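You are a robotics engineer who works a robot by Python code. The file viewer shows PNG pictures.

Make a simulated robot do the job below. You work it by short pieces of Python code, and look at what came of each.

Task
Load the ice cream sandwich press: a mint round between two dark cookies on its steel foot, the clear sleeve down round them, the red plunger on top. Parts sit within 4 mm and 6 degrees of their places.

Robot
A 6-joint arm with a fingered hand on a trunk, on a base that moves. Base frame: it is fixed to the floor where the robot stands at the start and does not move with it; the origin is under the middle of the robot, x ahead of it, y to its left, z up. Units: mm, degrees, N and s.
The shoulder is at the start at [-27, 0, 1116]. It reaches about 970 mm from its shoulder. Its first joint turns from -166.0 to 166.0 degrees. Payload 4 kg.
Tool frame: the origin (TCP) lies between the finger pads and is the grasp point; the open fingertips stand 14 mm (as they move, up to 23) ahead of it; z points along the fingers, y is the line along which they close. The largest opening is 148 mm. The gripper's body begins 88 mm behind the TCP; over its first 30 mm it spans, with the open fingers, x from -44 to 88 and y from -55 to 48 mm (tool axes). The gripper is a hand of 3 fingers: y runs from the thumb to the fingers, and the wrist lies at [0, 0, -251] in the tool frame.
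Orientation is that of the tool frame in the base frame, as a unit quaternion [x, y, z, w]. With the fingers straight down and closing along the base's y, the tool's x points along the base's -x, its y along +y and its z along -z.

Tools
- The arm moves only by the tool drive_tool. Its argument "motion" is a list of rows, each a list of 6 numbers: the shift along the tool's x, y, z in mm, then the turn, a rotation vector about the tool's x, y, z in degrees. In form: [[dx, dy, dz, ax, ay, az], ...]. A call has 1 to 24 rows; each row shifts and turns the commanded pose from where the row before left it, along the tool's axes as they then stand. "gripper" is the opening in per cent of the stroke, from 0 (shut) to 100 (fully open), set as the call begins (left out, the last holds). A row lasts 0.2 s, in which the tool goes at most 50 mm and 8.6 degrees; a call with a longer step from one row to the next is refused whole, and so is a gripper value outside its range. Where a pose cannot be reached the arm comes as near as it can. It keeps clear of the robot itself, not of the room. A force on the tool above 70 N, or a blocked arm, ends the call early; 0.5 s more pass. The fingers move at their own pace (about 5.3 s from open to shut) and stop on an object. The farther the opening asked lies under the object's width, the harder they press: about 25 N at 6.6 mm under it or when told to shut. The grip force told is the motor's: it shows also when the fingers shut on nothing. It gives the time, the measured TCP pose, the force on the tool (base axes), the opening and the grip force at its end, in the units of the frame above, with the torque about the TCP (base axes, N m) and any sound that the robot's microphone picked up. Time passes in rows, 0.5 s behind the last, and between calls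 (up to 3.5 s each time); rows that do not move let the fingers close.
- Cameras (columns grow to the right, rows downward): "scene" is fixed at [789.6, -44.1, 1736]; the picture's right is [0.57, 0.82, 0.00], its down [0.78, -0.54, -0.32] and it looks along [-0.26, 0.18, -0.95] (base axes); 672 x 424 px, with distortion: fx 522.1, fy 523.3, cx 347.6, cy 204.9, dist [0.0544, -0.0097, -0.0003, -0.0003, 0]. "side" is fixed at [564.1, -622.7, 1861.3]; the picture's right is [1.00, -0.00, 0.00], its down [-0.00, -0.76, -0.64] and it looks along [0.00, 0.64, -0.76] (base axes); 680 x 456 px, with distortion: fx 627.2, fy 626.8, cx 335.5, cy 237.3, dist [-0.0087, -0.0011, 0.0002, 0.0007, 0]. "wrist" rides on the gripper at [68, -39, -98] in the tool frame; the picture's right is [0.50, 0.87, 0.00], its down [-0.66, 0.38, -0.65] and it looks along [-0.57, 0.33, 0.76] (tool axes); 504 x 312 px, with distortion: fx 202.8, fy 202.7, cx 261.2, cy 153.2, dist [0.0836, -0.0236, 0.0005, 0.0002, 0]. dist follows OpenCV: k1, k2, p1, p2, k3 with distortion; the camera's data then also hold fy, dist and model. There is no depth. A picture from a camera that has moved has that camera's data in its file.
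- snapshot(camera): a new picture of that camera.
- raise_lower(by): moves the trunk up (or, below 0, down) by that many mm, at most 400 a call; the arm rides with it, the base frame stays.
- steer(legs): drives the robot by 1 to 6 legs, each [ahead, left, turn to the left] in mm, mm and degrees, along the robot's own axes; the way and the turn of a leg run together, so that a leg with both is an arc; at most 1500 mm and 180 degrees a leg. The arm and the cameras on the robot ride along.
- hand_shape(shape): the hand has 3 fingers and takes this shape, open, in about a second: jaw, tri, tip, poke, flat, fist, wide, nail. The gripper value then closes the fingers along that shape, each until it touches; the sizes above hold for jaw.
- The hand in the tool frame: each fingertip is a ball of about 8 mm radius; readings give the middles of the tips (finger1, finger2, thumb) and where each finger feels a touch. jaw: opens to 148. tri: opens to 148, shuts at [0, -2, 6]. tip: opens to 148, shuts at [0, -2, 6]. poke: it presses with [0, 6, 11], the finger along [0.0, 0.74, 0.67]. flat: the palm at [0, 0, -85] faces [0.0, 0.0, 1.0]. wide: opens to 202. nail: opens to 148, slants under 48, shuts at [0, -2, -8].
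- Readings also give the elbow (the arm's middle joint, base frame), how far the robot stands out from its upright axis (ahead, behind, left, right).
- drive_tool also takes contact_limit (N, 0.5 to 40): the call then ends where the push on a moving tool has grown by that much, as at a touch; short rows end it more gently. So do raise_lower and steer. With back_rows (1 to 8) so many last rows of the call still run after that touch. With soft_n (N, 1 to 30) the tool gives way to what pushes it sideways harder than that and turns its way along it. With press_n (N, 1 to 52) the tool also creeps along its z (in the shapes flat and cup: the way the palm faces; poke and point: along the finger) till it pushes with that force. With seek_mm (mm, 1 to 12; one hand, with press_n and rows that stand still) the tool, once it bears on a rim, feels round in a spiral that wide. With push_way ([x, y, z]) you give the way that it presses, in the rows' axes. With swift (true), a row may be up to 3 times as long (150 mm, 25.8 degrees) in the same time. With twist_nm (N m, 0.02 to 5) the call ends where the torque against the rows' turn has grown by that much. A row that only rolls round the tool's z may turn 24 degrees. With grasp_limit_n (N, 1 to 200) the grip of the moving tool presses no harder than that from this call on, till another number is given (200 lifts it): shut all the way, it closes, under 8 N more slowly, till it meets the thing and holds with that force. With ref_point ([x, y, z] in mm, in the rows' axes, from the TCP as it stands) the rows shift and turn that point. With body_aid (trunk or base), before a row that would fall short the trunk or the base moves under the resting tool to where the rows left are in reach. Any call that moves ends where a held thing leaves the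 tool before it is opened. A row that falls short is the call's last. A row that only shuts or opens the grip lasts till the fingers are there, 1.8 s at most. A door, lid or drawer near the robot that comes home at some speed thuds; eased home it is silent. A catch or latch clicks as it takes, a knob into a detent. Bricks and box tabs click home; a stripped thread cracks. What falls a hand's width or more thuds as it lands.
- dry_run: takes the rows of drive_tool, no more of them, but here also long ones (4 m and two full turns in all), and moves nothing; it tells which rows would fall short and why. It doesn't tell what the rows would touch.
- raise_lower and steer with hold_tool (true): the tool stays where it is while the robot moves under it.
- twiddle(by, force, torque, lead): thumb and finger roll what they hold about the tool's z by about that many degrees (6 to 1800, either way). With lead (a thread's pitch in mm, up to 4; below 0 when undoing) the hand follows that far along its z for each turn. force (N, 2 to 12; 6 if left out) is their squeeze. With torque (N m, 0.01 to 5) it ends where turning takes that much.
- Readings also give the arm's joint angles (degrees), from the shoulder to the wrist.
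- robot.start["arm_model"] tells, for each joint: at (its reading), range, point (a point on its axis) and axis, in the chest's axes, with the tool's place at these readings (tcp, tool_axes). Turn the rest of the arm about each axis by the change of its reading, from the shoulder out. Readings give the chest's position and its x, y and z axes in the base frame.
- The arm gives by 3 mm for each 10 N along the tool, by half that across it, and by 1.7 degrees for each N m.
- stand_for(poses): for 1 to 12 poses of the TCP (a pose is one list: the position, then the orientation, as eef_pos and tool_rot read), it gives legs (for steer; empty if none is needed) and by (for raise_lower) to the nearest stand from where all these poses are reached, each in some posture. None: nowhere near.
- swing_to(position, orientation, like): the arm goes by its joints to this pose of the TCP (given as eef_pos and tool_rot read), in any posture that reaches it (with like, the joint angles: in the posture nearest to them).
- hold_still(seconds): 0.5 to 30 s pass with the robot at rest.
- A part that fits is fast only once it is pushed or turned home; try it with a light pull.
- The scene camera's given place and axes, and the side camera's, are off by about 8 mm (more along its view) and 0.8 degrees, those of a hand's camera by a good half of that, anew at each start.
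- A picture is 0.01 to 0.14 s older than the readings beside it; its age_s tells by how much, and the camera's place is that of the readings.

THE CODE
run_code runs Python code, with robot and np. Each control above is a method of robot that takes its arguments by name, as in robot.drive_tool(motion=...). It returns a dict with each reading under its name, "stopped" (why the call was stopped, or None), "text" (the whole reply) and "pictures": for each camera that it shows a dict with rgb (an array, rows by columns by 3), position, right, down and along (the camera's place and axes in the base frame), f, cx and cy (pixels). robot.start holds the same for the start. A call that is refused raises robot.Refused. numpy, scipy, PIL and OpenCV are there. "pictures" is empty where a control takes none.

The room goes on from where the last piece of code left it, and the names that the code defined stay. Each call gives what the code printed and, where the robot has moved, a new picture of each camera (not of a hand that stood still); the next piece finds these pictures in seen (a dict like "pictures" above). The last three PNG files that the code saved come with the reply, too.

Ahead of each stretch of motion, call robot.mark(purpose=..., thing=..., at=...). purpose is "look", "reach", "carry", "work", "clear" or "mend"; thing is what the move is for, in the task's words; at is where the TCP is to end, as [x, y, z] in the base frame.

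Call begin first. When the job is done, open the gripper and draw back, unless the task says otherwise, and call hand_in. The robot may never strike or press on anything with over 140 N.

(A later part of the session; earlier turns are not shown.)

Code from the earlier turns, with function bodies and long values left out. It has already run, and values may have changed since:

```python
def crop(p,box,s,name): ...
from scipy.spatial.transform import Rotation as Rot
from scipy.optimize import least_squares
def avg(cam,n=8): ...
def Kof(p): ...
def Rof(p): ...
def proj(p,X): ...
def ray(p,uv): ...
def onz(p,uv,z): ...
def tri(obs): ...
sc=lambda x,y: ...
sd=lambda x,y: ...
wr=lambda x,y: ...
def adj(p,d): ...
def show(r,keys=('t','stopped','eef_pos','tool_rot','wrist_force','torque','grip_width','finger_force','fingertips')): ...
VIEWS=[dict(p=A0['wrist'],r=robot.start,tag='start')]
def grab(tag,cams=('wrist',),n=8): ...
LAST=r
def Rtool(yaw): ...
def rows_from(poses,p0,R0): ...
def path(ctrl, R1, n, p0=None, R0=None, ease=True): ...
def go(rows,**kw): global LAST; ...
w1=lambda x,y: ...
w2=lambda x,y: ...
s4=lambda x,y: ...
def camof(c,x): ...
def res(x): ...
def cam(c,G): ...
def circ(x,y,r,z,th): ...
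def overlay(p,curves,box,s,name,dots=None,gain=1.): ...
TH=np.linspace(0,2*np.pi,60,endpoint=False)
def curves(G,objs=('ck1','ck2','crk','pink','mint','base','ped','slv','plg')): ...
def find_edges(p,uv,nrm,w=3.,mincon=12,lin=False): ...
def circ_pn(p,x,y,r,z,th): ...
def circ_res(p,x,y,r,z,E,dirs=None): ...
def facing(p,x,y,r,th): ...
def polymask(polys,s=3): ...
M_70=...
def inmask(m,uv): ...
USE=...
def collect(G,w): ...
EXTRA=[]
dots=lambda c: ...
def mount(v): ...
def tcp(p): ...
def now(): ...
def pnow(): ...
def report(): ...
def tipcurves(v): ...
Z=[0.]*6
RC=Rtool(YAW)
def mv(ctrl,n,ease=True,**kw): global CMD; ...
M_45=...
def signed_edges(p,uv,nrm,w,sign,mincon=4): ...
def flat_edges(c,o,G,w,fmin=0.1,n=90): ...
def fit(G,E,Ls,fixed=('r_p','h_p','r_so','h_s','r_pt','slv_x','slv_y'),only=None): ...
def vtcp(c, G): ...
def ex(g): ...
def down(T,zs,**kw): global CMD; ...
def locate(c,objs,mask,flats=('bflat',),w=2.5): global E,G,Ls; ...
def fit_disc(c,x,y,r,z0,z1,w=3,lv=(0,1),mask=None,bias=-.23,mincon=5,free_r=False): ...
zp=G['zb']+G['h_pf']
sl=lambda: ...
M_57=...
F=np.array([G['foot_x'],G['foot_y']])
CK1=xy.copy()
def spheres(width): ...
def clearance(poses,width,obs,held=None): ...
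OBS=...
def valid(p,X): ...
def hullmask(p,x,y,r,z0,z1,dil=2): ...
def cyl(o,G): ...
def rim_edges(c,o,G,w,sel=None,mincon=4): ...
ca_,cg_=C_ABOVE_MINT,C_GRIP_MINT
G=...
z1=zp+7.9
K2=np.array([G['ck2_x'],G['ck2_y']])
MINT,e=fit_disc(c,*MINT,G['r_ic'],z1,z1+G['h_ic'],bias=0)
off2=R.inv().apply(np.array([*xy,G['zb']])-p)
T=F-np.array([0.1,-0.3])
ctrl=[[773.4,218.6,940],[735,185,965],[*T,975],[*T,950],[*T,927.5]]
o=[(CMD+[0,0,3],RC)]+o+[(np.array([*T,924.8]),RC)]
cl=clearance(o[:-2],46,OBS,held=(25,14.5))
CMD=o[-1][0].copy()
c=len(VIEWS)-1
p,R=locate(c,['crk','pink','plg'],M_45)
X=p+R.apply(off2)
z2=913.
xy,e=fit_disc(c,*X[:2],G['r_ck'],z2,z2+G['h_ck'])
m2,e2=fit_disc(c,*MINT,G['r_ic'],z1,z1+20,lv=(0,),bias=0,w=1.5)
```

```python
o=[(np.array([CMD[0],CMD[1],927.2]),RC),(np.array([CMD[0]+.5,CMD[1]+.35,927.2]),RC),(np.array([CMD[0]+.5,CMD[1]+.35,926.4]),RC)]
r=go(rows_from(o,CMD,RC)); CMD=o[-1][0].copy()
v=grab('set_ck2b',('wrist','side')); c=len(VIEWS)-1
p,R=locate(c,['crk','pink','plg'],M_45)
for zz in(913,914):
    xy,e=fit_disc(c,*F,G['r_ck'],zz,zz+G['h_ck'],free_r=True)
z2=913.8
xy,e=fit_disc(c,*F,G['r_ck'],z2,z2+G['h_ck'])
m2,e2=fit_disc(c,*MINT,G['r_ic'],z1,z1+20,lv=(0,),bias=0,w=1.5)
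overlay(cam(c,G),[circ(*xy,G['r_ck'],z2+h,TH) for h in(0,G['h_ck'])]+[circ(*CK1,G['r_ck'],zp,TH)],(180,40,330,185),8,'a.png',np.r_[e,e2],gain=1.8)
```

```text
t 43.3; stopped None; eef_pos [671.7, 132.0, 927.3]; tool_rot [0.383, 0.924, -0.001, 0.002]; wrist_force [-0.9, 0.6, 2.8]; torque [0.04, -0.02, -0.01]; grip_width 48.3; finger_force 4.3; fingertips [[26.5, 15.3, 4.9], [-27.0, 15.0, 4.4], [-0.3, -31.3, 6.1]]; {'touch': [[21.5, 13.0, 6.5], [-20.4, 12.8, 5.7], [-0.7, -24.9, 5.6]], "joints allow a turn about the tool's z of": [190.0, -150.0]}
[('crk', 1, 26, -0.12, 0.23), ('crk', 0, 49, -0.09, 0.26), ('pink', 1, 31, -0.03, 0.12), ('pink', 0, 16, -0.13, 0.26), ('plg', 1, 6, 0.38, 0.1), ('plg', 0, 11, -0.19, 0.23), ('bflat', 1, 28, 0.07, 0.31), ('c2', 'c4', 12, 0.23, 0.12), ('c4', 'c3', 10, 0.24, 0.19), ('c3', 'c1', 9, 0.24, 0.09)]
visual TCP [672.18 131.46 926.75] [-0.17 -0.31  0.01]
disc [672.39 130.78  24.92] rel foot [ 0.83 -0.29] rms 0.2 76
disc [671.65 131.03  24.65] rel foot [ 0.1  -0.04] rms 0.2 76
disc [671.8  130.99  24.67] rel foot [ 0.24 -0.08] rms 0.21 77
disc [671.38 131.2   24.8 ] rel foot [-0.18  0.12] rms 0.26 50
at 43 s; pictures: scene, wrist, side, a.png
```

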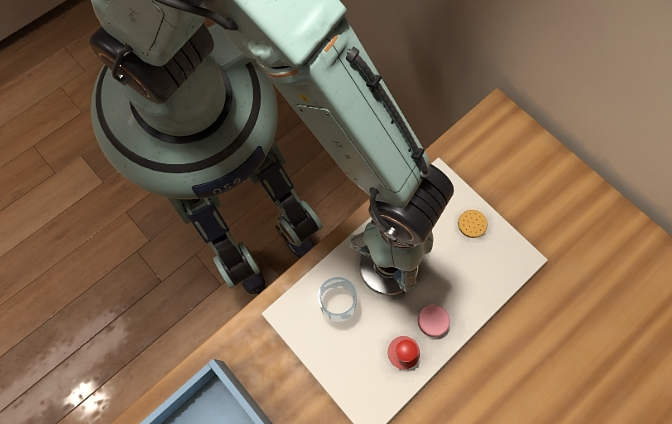

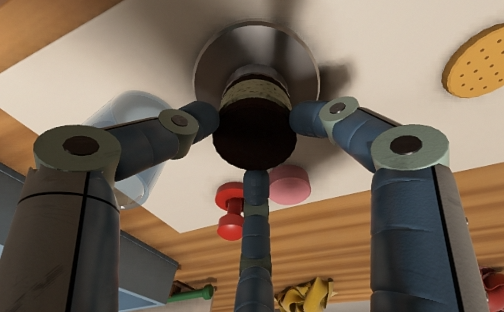

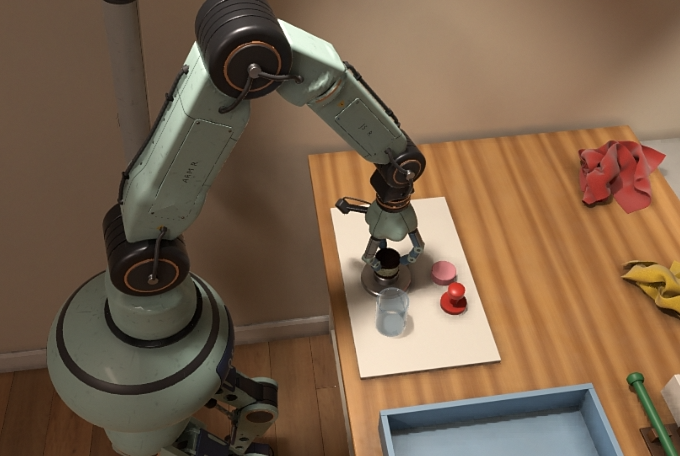

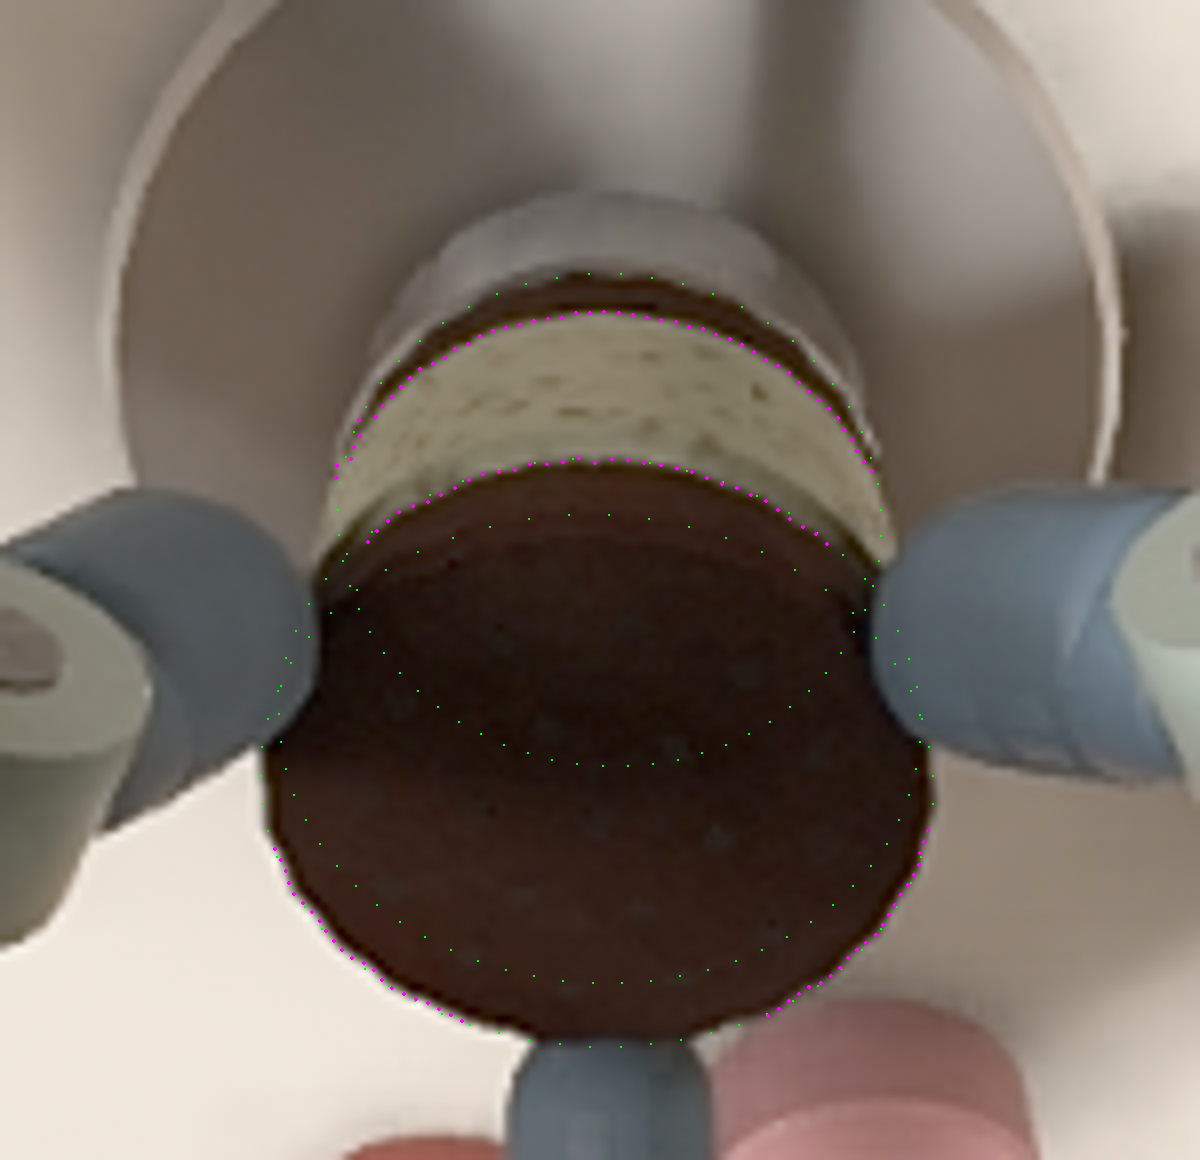

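```python
robot.mark(purpose='clear',thing='second dark cookie',at=[672,131.7,945])
r=down(CMD[:2],[926.6,926.8,932,945],gripper=49)
v=grab('left_ck2',('wrist','side')); c=len(VIEWS)-1
p,R=locate(c,['crk','pink','plg'],M_70)
for zz in(913,914):
    xy,e=fit_disc(c,*F,G['r_ck'],zz,zz+G['h_ck'],free_r=True)
CK2,e=fit_disc(c,*F,G['r_ck'],z2,z2+G['h_ck'])
m2,e2=fit_disc(c,*MINT,G['r_ic'],z1,z1+20,lv=(0,),bias=0,w=1.5)
overlay(cam(c,G),[circ(*CK2,G['r_ck'],z2+h,TH) for h in(0,G['h_ck'])]+[circ(*CK1,G['r_ck'],zp,TH)],(180,25,330,170),8,'b.png',np.r_[e,e2],gain=1.8)
OBS['stack']=(*F,25.3,853,922.5); S=np.array([G['slv_x'],G['slv_y']]); T=S-[0.6,0.0]
ctrl=[[672,131.7,975],[673,80,975],[*T,985],[*T,960],[*T,940]]
_,o=path(ctrl,RC,8,p0=CMD,R0=RC); o+=[(np.array([*T,z]),RC) for z in(930,920,912,908)]
OBS['slv']=cyl('slv',G); cl=clearance(o,72,OBS); print(cl); print(np.round([a[0] for a in o],1))
if np.linalg.norm(CK2-F)<0.7 and cl['stack']>8 and cl['slv']>3.5:
    robot.mark(purpose='reach',thing='clear sleeve',at=[float(T[0]),float(T[1]),908])
    r=go(rows_from(o,CMD,RC)); CMD=o[-1][0].copy()
    v=grab('at_slv',('wrist','side')); c=len(VIEWS)-1
    overlay(cam(c,G),curves(G,('slv','slvi','pink','plg','bflat')),(0,0,504,312),3,'a.png',gain=1.2)
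```

```text
t 45.4; stopped None; eef_pos [672.6, 131.2, 945.6]; tool_rot [0.383, 0.924, -0.001, 0.002]; wrist_force [0.2, -0.5, 0.0]; torque [0.01, -0.03, -0.01]; grip_width 72.0; finger_force 0.1; fingertips [[38.0, 22.4, 6.1], [-37.6, 21.9, 4.5], [-0.1, -44.3, 5.7]]; {"joints allow a turn about the tool's z of": [190.0, -150.0]}
cam-derived TCP [671.53 131.28 945.01] rot err [-0.15 -0.19  0.1 ]
CMD [671.95 131.72 945.  ]
[('crk', 1, 35, -0.08, 0.2), ('crk', 0, 51, -0.11, 0.25), ('pink', 1, 35, -0.05, 0.11), ('pink', 0, 24, -0.14, 0.09), ('plg', 1, 5, 0.34, 0.1), ('plg', 0, 15, -0.27, 0.16), ('bflat', 1, 25, 0.01, 0.2), ('c2', 'c4', 13, 0.17, 0.12), ('c4', 'c3', 14, 0.29, 0.12), ('c3', 'c1', 10, 0.21, 0.11)]
visual TCP [671.67 131.88 945.25] [-0.17 -0.21  0.03]
disc [672.43 130.83  24.97] rel foot [ 0.87 -0.24] rms 0.32 132
disc [671.81 131.03  24.75] rel foot [ 0.26 -0.04] rms 0.32 132
disc [671.91 130.98  24.67] rel foot [ 0.35 -0.09] rms 0.33 133
disc [671.54 131.21  24.8 ] rel foot [-0.02  0.14] rms 0.33 54
{'slv': 4.3, 'pink': 73.1, 'plg': 71.3, 'knob': 62.3, 'stack': 11.8, 'crk': 117.9}
[[672.  129.1 954.6]
 [672.3 116.6 964.8]
 [672.7  96.9 971.1]
 [673.1  74.3 973.8]
 [673.5  51.6 972.5]
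 [673.9  32.8 964.4]
 [674.   25.7 950. ]
 [674.   25.2 940. ]
 [674.   25.2 930. ]
 [674.   25.2 920. ]
 [674.   25.2 912. ]
 [674.   25.2 908. ]]
t 48.2; stopped None; eef_pos [674.8, 25.9, 906.9]; tool_rot [0.383, 0.924, -0.001, 0.002]; wrist_force [0.3, 0.5, 0.3]; torque [0.02, 0.0, -0.01]; grip_width 72.0; finger_force 0.1; fingertips [[38.0, 22.4, 6.1], [-37.6, 21.9, 4.5], [-0.1, -44.3, 5.7]]; {"joints allow a turn about the tool's z of": [210.0, -130.0]}
at 48 s; pictures: scene, wrist, side, b.png, a.png
```

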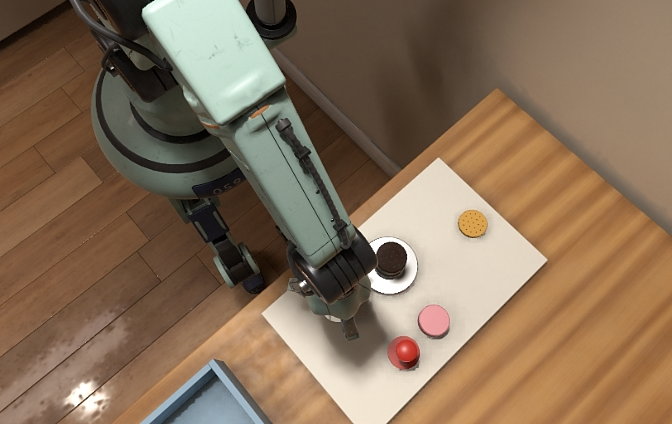

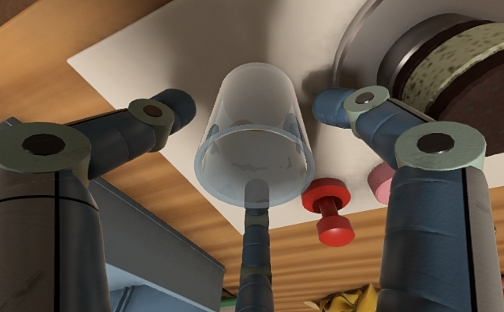

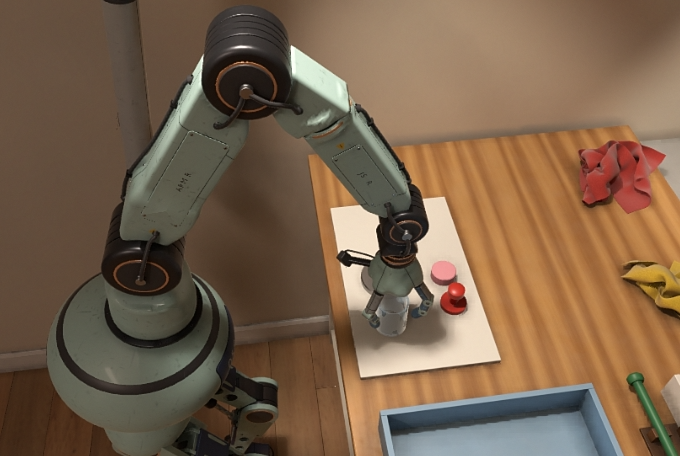

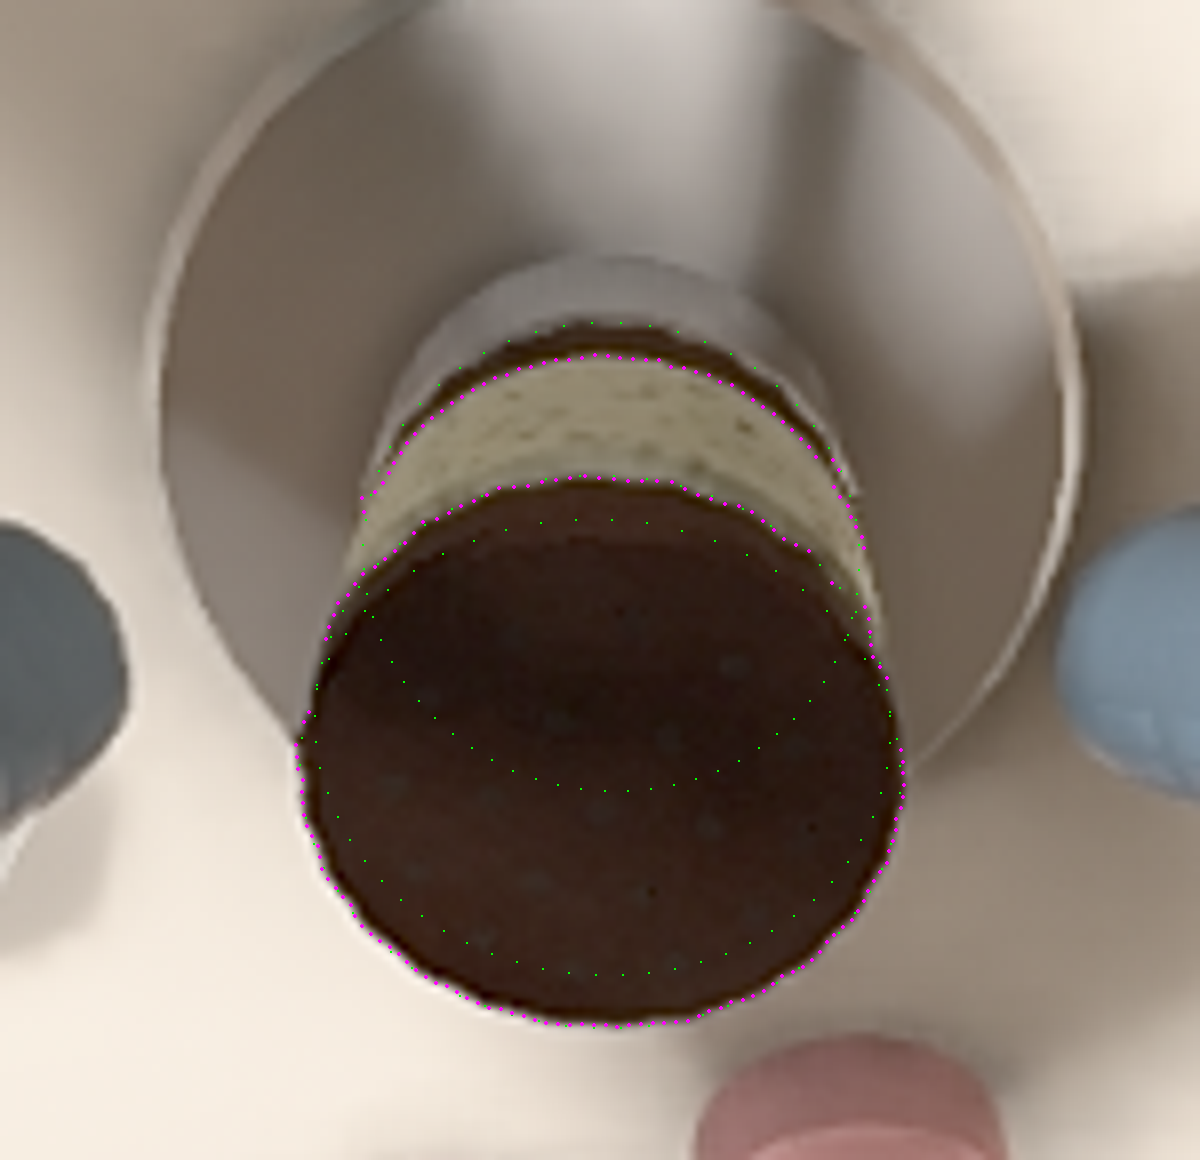

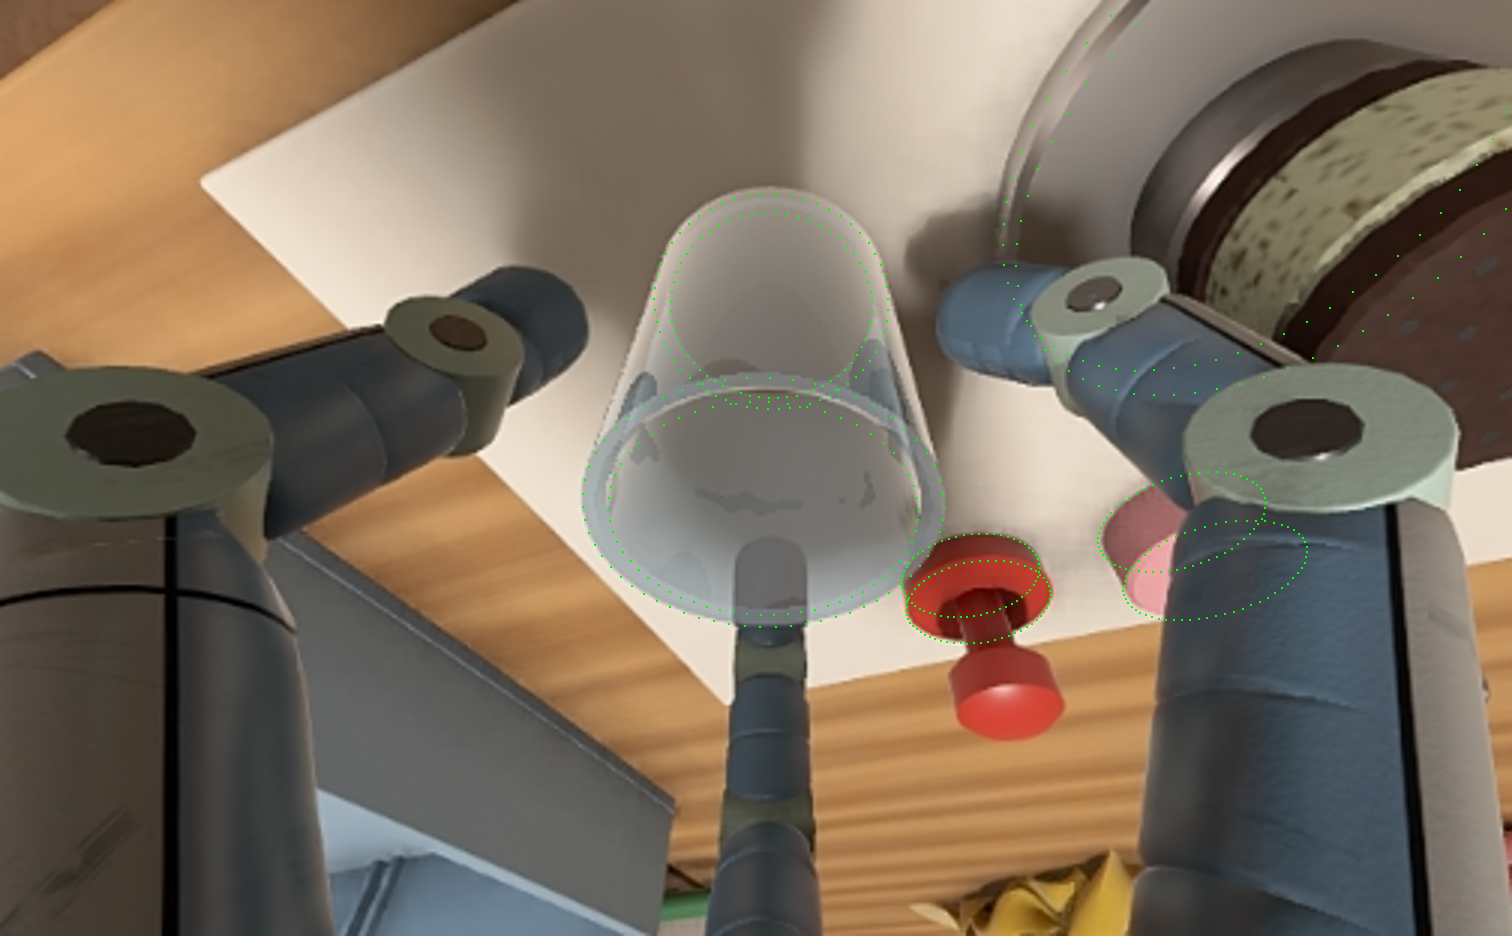

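```python
C_SLV=c
def local_cam(p,a):
    R=Rot.from_rotvec(np.radians([a[3],a[4],0])).as_matrix(); q=dict(p); q['position']=R.T@(p['position']-a[:3]); M=Rof(p)@R; q['right'],q['down'],q['along']=M; return q
def fit_sleeve(c,a0,w=3,zprior=1.0,skip_bottom=False):
    p=cam(c,G); a=np.array(a0,float); m=VIEWS[c]['mask']; ro,h=G['r_so'],G['h_s']
    def side(q,sg,zs):
        d=q['position'][:2]; th=np.arctan2(d[1],d[0])+sg*np.arccos(ro/np.linalg.norm(d)); return np.c_[np.full(len(zs),ro*np.cos(th)),np.full(len(zs),ro*np.sin(th)),zs]
    for ww in(w,1.5,1.2):
        q=local_cam(p,a); Es=[];Ss=[]
        for z,sel,n in((h,lambda f:f<-.05,140),(0,lambda f:f>.1,90)):
            if z==0 and skip_bottom: continue
            th=np.linspace(0,2*np.pi,n,endpoint=False); th=th[sel(facing(q,0,0,ro,th))]; uv,nn=circ_pn(q,0,0,ro,z,th); k=~inmask(m,uv); e,ok,_=find_edges(q,uv[k],nn[k],ww,4)
            if ok.sum(): Es.append((z,e[ok]))
        for sg in(1,-1):
            X=side(q,sg,np.linspace(3,h-3,30)); uv=proj(q,X); tg=proj(q,X+[0,0,.1])-uv; nn=np.c_[tg[:,1],-tg[:,0]]; nn/=np.linalg.norm(nn,axis=1)[:,None]; k=~inmask(m,uv); e,ok,_=find_edges(q,uv[k],nn[k],ww,4)
            if ok.sum(): Ss.append((sg,e[ok]))
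        def res(a):
            q=local_cam(p,a); r=[circ_res(q,0,0,ro,z,e) for z,e in Es]
            for sg,e in Ss:
                X=side(q,sg,np.array([0,h]))-q['position']; N=np.cross(*X); r.append(ray(q,e)@N/np.linalg.norm(N)*q['f'])
            return np.r_[np.concatenate(r),(a[2]-a0[2])/zprior*.3]
        s=least_squares(res,a,loss='cauchy',f_scale=.4); a=s.x
    top=a[:3]+Rot.from_rotvec(np.radians([a[3],a[4],0])).apply([0,0,h])
    print('sleeve bottom',a[:3].round(2),'tilt',a[3:].round(2),'top',top.round(2),'| rel foot',(a[:2]-F).round(2),(top[:2]-F).round(2),'rms',s.fun.std().round(2),len(s.fun))
    return a,np.concatenate([e for _,e in Es+Ss])
def slv_curves(a):
    R=Rot.from_rotvec(np.radians([a[3],a[4],0])); return [a[:3]+R.apply(circ(0,0,r,z,TH)) for r in(G['r_so'],G['r_sb']) for z in(0,G['h_s'])]
p,R=locate(c,['pink','plg'],M_70,flats=()); print(S)
a_free,e=fit_sleeve(c,[*S,G['zb'],0,0],w=2)
r=go([Z,Z],gripper=0,grasp_limit_n=7)
v=grab('grip_slv',('wrist','side')); c=len(VIEWS)-1
p,R=locate(c,['pink','plg'],M_57,flats=())
a,e=fit_sleeve(c,[*S,G['zb'],0,0],w=2)
offs=R.inv().apply(a[:3]-p); print(offs,RC.apply(offs))
overlay(cam(c,G),slv_curves(a),(170,50,340,220),7,'a.png',e,gain=1.)
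```

```text
[('pink', 1, 13, -0.1, 0.24), ('pink', 0, 15, -0.17, 0.08), ('plg', 1, 17, 0.14, 0.24), ('plg', 0, 15, -0.18, 0.14), ('c2', 'c4', 6, 0.27, 0.07), ('c4', 'c3', 19, 0.16, 0.21)]
visual TCP [673.44  25.28 907.84] [-0.23 -0.27 -0.05]
[674.61684767  25.23566885]
sleeve bottom [674.18  25.11 853.42] tilt [0.16 0.98] top [675.43  24.9  926.94] | rel foot [   2.63 -105.97] [   3.88 -106.17] rms 0.3 158
t 49.7; stopped None; eef_pos [674.9, 25.9, 906.9]; tool_rot [0.383, 0.924, -0.001, 0.002]; wrist_force [-0.4, -0.4, -0.1]; torque [-0.01, -0.04, 0.02]; grip_width 54.5; finger_force 6.8; fingertips [[30.1, 17.0, 5.2], [-31.1, 17.8, 5.5], [0.7, -34.6, 6.8]]; {'mean force': [0.26, 0.14, -0.07], 'touch': [[25.2, 15.8, 5.6], [-26.0, 14.8, 6.0], [1.1, -28.3, 6.5]], "joints allow a turn about the tool's z of": [210.0, -130.0]}
[('pink', 0, 10, -0.2, 0.06), ('plg', 1, 17, 0.13, 0.26), ('plg', 0, 15, -0.09, 0.14), ('c2', 'c4', 5, 0.35, 0.04), ('c4', 'c3', 20, 0.15, 0.26)]
visual TCP [673.48  25.27 907.84] [-0.24 -0.28 -0.04]
sleeve bottom [674.16  25.   854.11] tilt [0.08 0.35] top [674.6   24.89 927.64] | rel foot [   2.6  -106.08] [   3.05 -106.18] rms 0.28 119
[-0.32533684  0.25934318 53.73341996] [ 4.13431206e-01 -4.66645667e-02 -5.37334200e+01]
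at 50 s; pictures: scene, wrist, side, a.png
```

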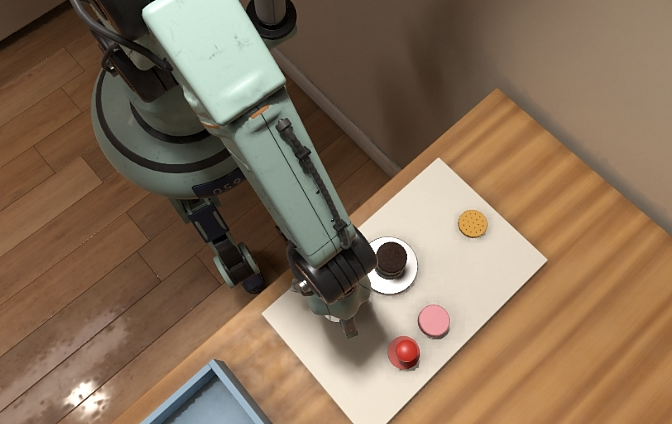

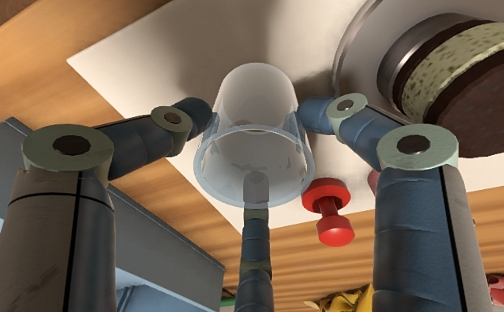

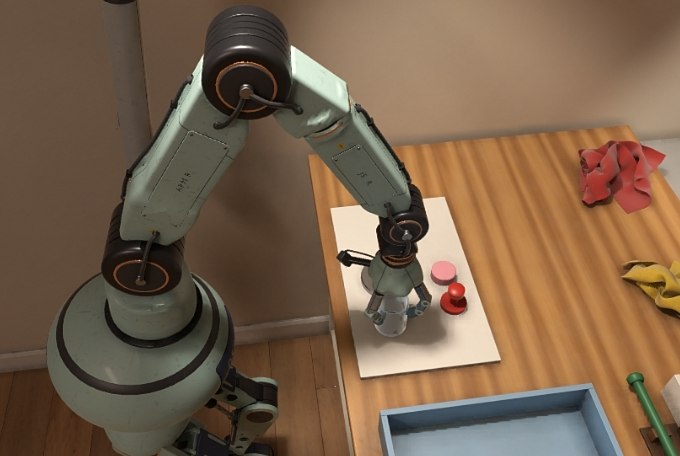

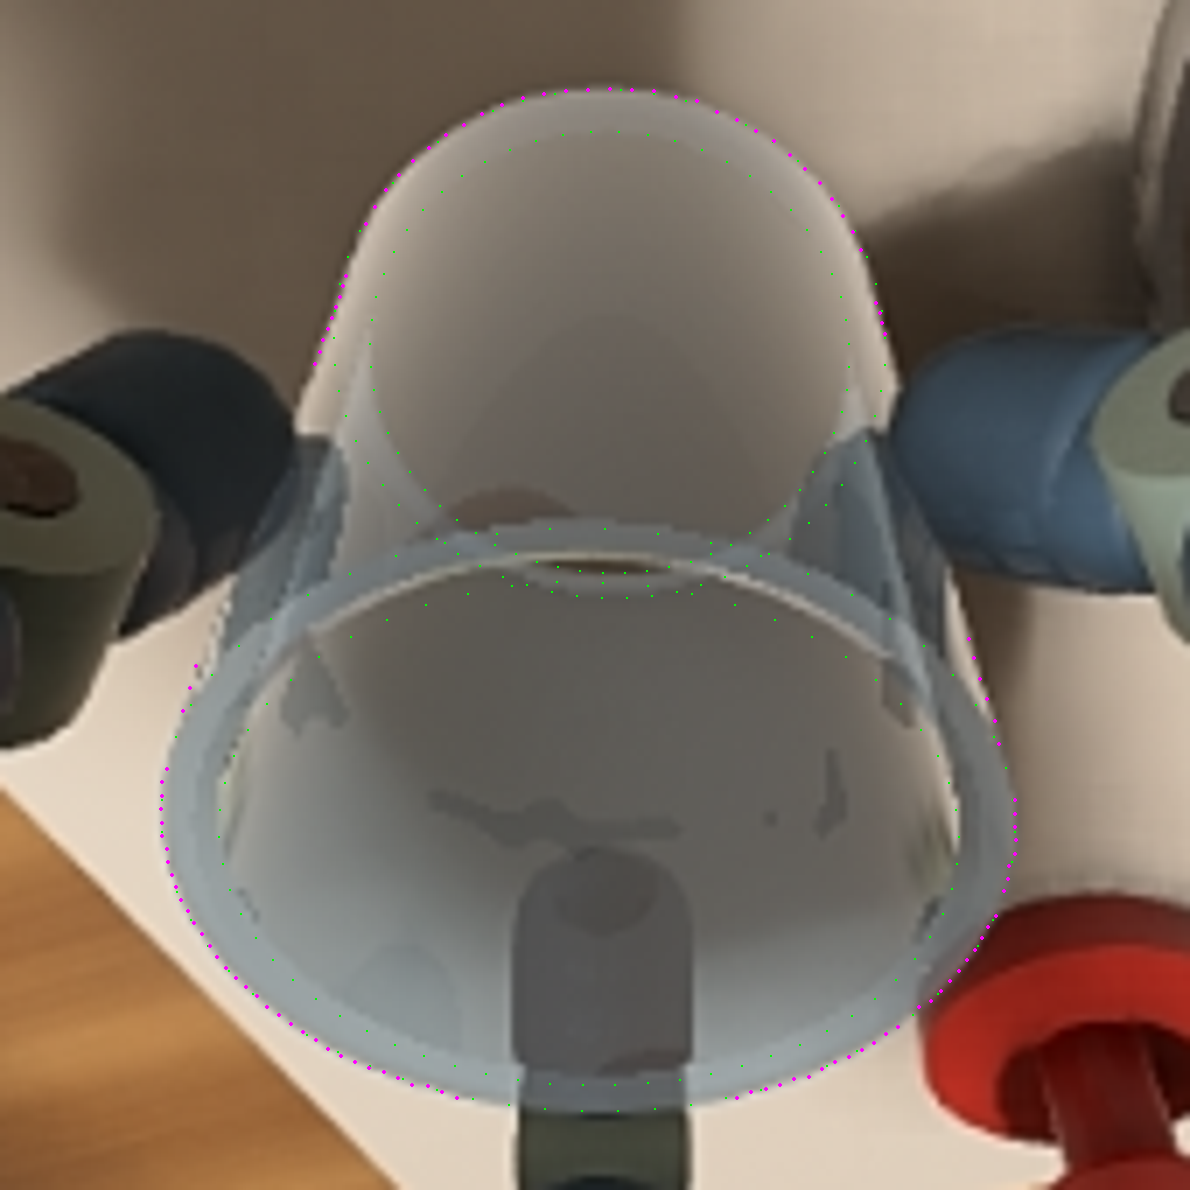

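```python
C_GS=c
G['r_sob']=30.1; _cyl3=cyl
def cyl(o,G):
    if o=='slvob': return G['slv_x'],G['slv_y'],G['r_sob'],G['zb'],G['zb']
    return _cyl3(o,G)
keep=dict(USE); ke=list(EXTRA); USE.clear(); USE.update({ca_:['mint','pink','plg'],cg_:['pink','plg'],C_SLV:['pink','plg']}); vs=(ca_,cg_,C_SLV)
EXTRA[:]=[lambda g:np.concatenate([(vtcp(k,g)[0]-VIEWS[k]['r']['eef_pos'])/.6 for k in vs])]
for w in(2.5,1.5):
    E,Ls=collect(G,1.5); E+=[rim_edges(k,o,G,w) for k in(ca_,cg_) for o in('slv','slvb')]+[rim_edges(k,'slv',G,1.5,lambda f:f<-.1) for k in('scene',1)]
    E+=[rim_edges(C_SLV,'slv',G,w,lambda f:f<-.05),rim_edges(C_SLV,'slv',G,min(w,2),lambda f:f>.5,2),rim_edges(C_SLV,'slvob',G,w,lambda f:f>.05)]
    E=[e for e in E if len(e[3])>2]
    G,sd_,R_=fit(G,E,Ls,only=[f'v{k}_{j}' for k in vs for j in range(6)]+['slv_x','slv_y','r_so','r_sob','r_sb','h_s','mint_x','mint_y'])
USE.clear(); USE.update(keep); EXTRA[:]=ke
print({k:(round(G[k],2),round(float(sd_[k]),2)) for k in sd_ if k[0]!='v'}); print(vtcp(C_SLV,G)[0])
print([(e[:3],len(q),round(float(np.median(q)),2),round(float(q.std()),2)) for e,q in zip(E+Ls,R_)])
overlay(cam(C_SLV,G),[circ(*cyl(o,G)[:3],cyl(o,G)[4],TH) for o in('slv','slvb','slvob')],(170,50,340,220),7,'a.png',dots(C_SLV),gain=1.)
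```

```text
{'slv_x': (674.43, 0.1), 'slv_y': (25.24, 0.08), 'r_so': (29.73, 0.07), 'r_sob': (29.67, 0.13), 'r_sb': (26.35, 0.08), 'h_s': (74.79, 0.16), 'mint_x': (747.52, 0.14), 'mint_y': (-17.24, 0.1)}
[674.13624697  25.16790131 907.87467776]
[((11, 'mint', 1), 53, -0.22, 0.35), ((11, 'mint', 0), 32, -0.16, 0.23), ((11, 'pink', 1), 18, -0.0, 0.11), ((11, 'pink', 0), 31, -0.04, 0.09), ((11, 'plg', 1), 14, 0.12, 0.12), ((11, 'plg', 0), 7, -0.01, 0.2), ((12, 'pink', 0), 33, -0.02, 0.2), ((12, 'plg', 1), 3, 0.32, 0.13), ((12, 'plg', 0), 7, -0.17, 0.24), ((21, 'pink', 1), 13, 0.04, 0.11), ((21, 'pink', 0), 15, -0.26, 0.1), ((21, 'plg', 1), 17, 0.31, 0.2), ((21, 'plg', 0), 14, -0.53, 0.16), ((11, 'slv', 1), 38, 0.04, 0.21), ((11, 'slvb', 1), 28, -0.01, 0.3), ((12, 'slv', 1), 21, -0.01, 0.18), ((12, 'slvb', 1), 31, -0.01, 0.25), (('scene', 'slv', 1), 53, 0.03, 0.29), ((1, 'slv', 1), 51, -0.03, 0.21), ((21, 'slv', 1), 58, -0.03, 0.17), ((21, 'slv', 1), 27, 0.01, 0.32), ((21, 'slvob', 1), 43, -0.02, 0.17), ((11, 'c2', 'c4'), 9, 0.07, 0.12), ((11, 'c4', 'c3'), 13, 0.08, 0.16), ((12, 'c2', 'c4'), 8, 0.21, 0.19), ((12, 'c4', 'c3'), 11, 0.38, 0.2), ((21, 'c2', 'c4'), 6, 0.1, 0.06), ((21, 'c4', 'c3'), 21, 0.23, 0.19), ((21, 'c3', 'c1'), 6, -0.2, 0.05)]
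at 50 s; pictures: a.png
```

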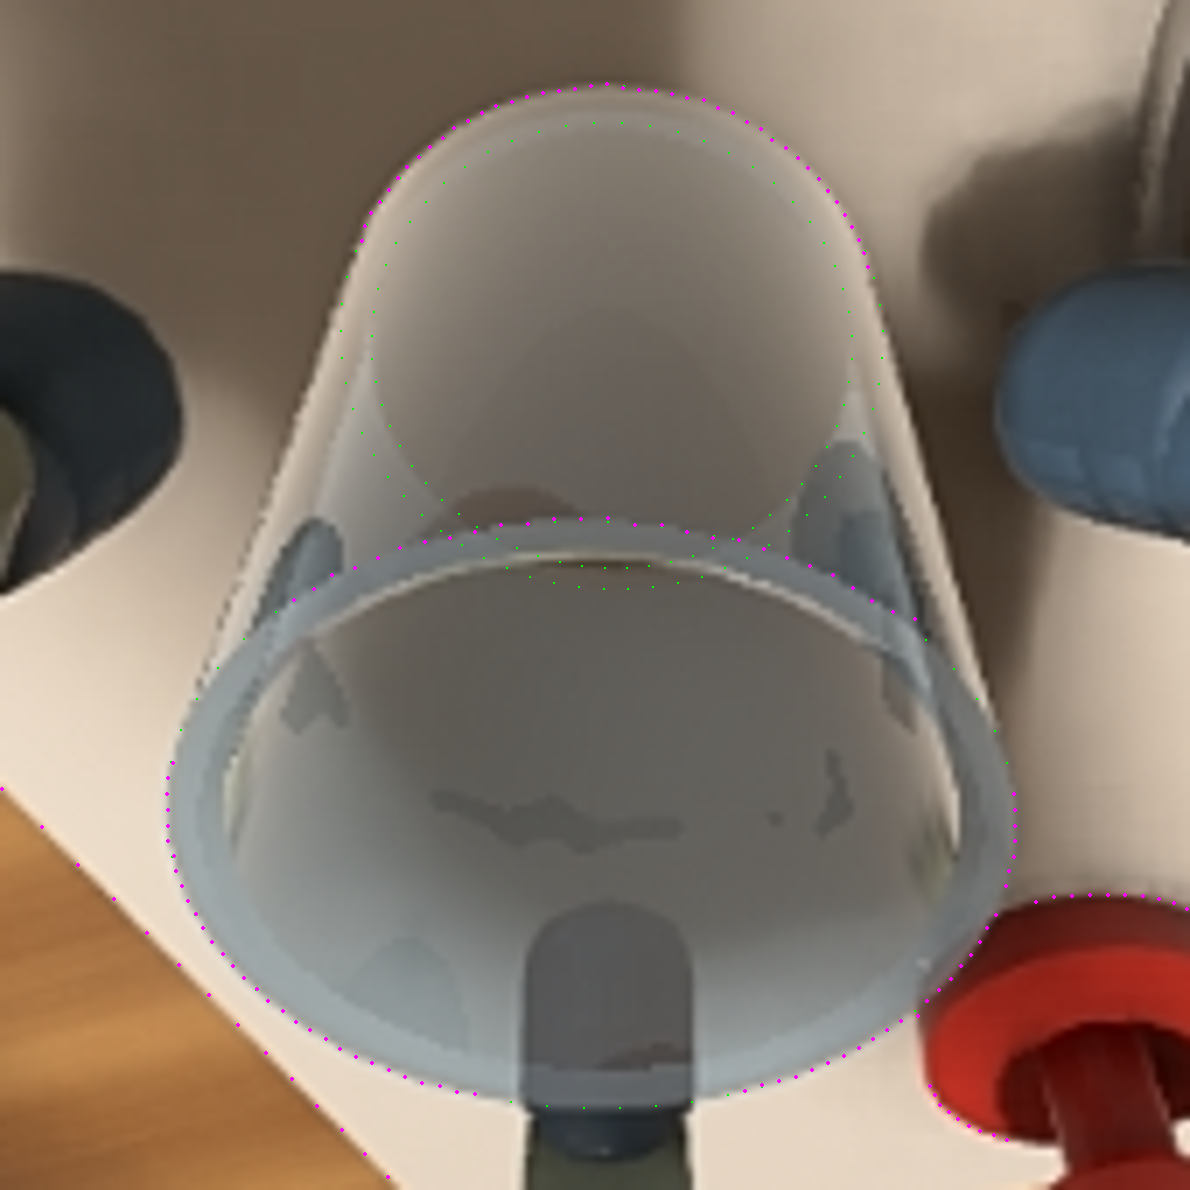

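```python
import inspect
def fit_sleeve(c,a0,w=3,zprior=1.0,skip_bottom=False):
    p=cam(c,G); a=np.array(a0,float); m=VIEWS[c]['mask']; ro,h=G['r_so'],G['h_s']
    def side(q,sg,zs):
        d=q['position'][:2]; th=np.arctan2(d[1],d[0])+sg*np.arccos(ro/np.linalg.norm(d)); return np.c_[np.full(len(zs),ro*np.cos(th)),np.full(len(zs),ro*np.sin(th)),zs]
    for ww in(w,1.5,1.2):
        q=local_cam(p,a); Es=[];Ss=[]
        for z,sel,n,mc in((h,lambda f:f<-.05,140,4),(h,lambda f:f>.5,140,2),(0,lambda f:f>.1,90,3)):
            if z==0 and skip_bottom: continue
            th=np.linspace(0,2*np.pi,n,endpoint=False); th=th[sel(facing(q,0,0,ro,th))]; uv,nn=circ_pn(q,0,0,ro,z,th); k=~inmask(m,uv); e,ok,_=find_edges(q,uv[k],nn[k],ww,mc)
            if ok.sum(): Es.append((z,e[ok]))
        for sg in(1,-1):
            X=side(q,sg,np.linspace(3,h-3,30)); uv=proj(q,X); tg=proj(q,X+[0,0,.1])-uv; nn=np.c_[tg[:,1],-tg[:,0]]; nn/=np.linalg.norm(nn,axis=1)[:,None]; k=~inmask(m,uv)
            if k.sum()==0: continue
            e,ok,_=find_edges(q,uv[k],nn[k],ww,4)
            if ok.sum(): Ss.append((sg,e[ok]))
        def res(a):
            q=local_cam(p,a); r=[circ_res(q,0,0,ro,z,e) for z,e in Es]
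            for sg,e in Ss:
                X=side(q,sg,np.array([0,h]))-q['position']; N=np.cross(*X); r.append(ray(q,e)@N/np.linalg.norm(N)*q['f'])
            return np.r_[np.concatenate(r),(a[2]-a0[2])/zprior*.3]
        s=least_squares(res,a,loss='cauchy',f_scale=.4); a=s.x
    top=a[:3]+Rot.from_rotvec(np.radians([a[3],a[4],0])).apply([0,0,h])
    print('sleeve bottom',a[:3].round(2),'tilt',a[3:].round(2),'top',top.round(2),'| rel foot',(a[:2]-F).round(2),(top[:2]-F).round(2),'rms',s.fun.std().round(2),len(s.fun))
    return a,np.concatenate([e for _,e in Es+Ss])
S=np.array([G['slv_x'],G['slv_y']])
fit_sleeve(C_SLV,[*S,G['zb'],0,0],w=2)
for j in range(6): G[f'v{C_GS}_{j}']=G[f'v{C_SLV}_{j}']
a,e=fit_sleeve(C_GS,[*S,G['zb'],0,0],w=2); p,R=vtcp(C_GS,G)
offs=R.inv().apply(a[:3]-p); print(offs,a[:3]-p)
T=F+[.1,0]-(a[:2]-p[:2])+[.25,-.05]
OBS.pop('slv'); OBS['base']=cyl('base',G)
ctrl=[[*CMD[:2],990],[673,60,1015],[*T,1022],[*T,1000],[*T,981.5]]
_,o=path(ctrl,RC,14,p0=CMD,R0=RC); cl=clearance(o[:-2],55,OBS,held=(30,55)); print(cl); print(np.round([q[0] for q in o],1))
assert min(cl.values())>8
robot.mark(purpose='carry',thing='clear sleeve',at=[float(T[0]),float(T[1]),919.5])
r=mv(ctrl,14)
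v=grab('hover_slv',('wrist','side')); c=len(VIEWS)-1
SLV0=S.copy(); G['slv_x'],G['slv_y']=F
p,R=locate(c,['crk','pink','plg'],M_57); X=p+R.apply(offs); print('expected',X,X[:2]-F)
a,e=fit_sleeve(c,[*X,0,0],w=2.5)
overlay(cam(c,G),slv_curves(a)+[circ(*CK2,G['r_ck'],z2+h,TH) for h in(0,G['h_ck'])],(170,20,340,220),6,'a.png',np.r_[e,dots(c)],gain=1.3)
overlay(cam((c,'side'),G),slv_curves(a),(350,195,425,300),11,'b.png',gain=1.2)
```

```text
sleeve bottom [674.61  25.1  853.09] tilt [-0.11 -0.04] top [674.55  25.24 927.88] | rel foot [   3.05 -105.98] [   3.   -105.83] rms 0.23 189
sleeve bottom [674.64  24.98 853.67] tilt [-0.12 -0.31] top [674.24  25.13 928.46] | rel foot [   3.09 -106.1 ] [   2.69 -105.94] rms 0.21 151
[-0.15926658  0.16561068 54.23872441] [  0.46279306  -0.19176332 -54.23689766]
{'pink': 111.7, 'pink_held': 91.8, 'plg': 75.7, 'plg_held': 76.8, 'knob': 66.5, 'knob_held': 83.7, 'stack': 17.3, 'stack_held': 19.6, 'crk': 163.0, 'crk_held': 140.2, 'base': 35.2, 'base_held': 26.9}
[[ 674.    25.3  914.5]
 [ 674.    25.8  924.1]
 [ 674.    27.3  936.3]
 [ 673.9   30.4  950.4]
 [ 673.7   36.1  965.4]
 [ 673.5   45.2  979.8]
 [ 673.2   57.7  992.2]
 [ 672.8   72.8 1001.2]
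 [ 672.4   89.  1006.5]
 [ 672.   105.  1007.9]
 [ 671.7  119.  1005. ]
 [ 671.5  128.2  997.1]
 [ 671.4  131.   988. ]
 [ 671.4  131.2  981.5]]
t 52.9; stopped None; eef_pos [671.9, 131.4, 981.0]; tool_rot [0.383, 0.924, -0.001, 0.002]; wrist_force [0.3, -1.1, -0.1]; torque [-0.01, 0.02, 0.02]; grip_width 54.1; finger_force 6.8; fingertips [[30.1, 17.0, 5.2], [-31.1, 17.8, 5.5], [0.7, -34.6, 6.8]]; {'touch': [[24.1, 14.9, 6.1], [-25.7, 15.8, 6.1], [1.2, -28.2, 6.3]], "joints allow a turn about the tool's z of": [190.0, -150.0]}
cam-derived TCP [670.6  129.9  980.44] rot err [-0.15 -0.14 -0.03]
CMD [671.44 131.21 981.5 ]
[('crk', 1, 53, 0.02, 0.22), ('crk', 0, 44, 0.0, 0.25), ('pink', 1, 27, -0.08, 0.22), ('pink', 0, 14, 0.14, 0.35), ('plg', 1, 4, 0.29, 0.18), ('plg', 0, 20, -0.16, 0.21), ('bflat', 1, 18, 0.11, 0.2), ('c1', 'c2', 14, -0.01, 0.05), ('c2', 'c4', 13, 0.15, 0.11), ('c4', 'c3', 16, 0.29, 0.16), ('c3', 'c1', 10, 0.15, 0.05)]
visual TCP [671.29 131.13 981.44] [-0.19 -0.24  0.01]
expected [671.741264   130.95780818 927.20538145] [ 0.18698859 -0.11470235]
sleeve bottom [671.73 131.12 927.01] tilt [-0.03  0.08] top [ 671.83  131.16 1001.8 ] | rel foot [0.17 0.05] [0.27 0.08] rms 0.31 153
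at 53 s; pictures: scene, wrist, side, a.png, b.png
```

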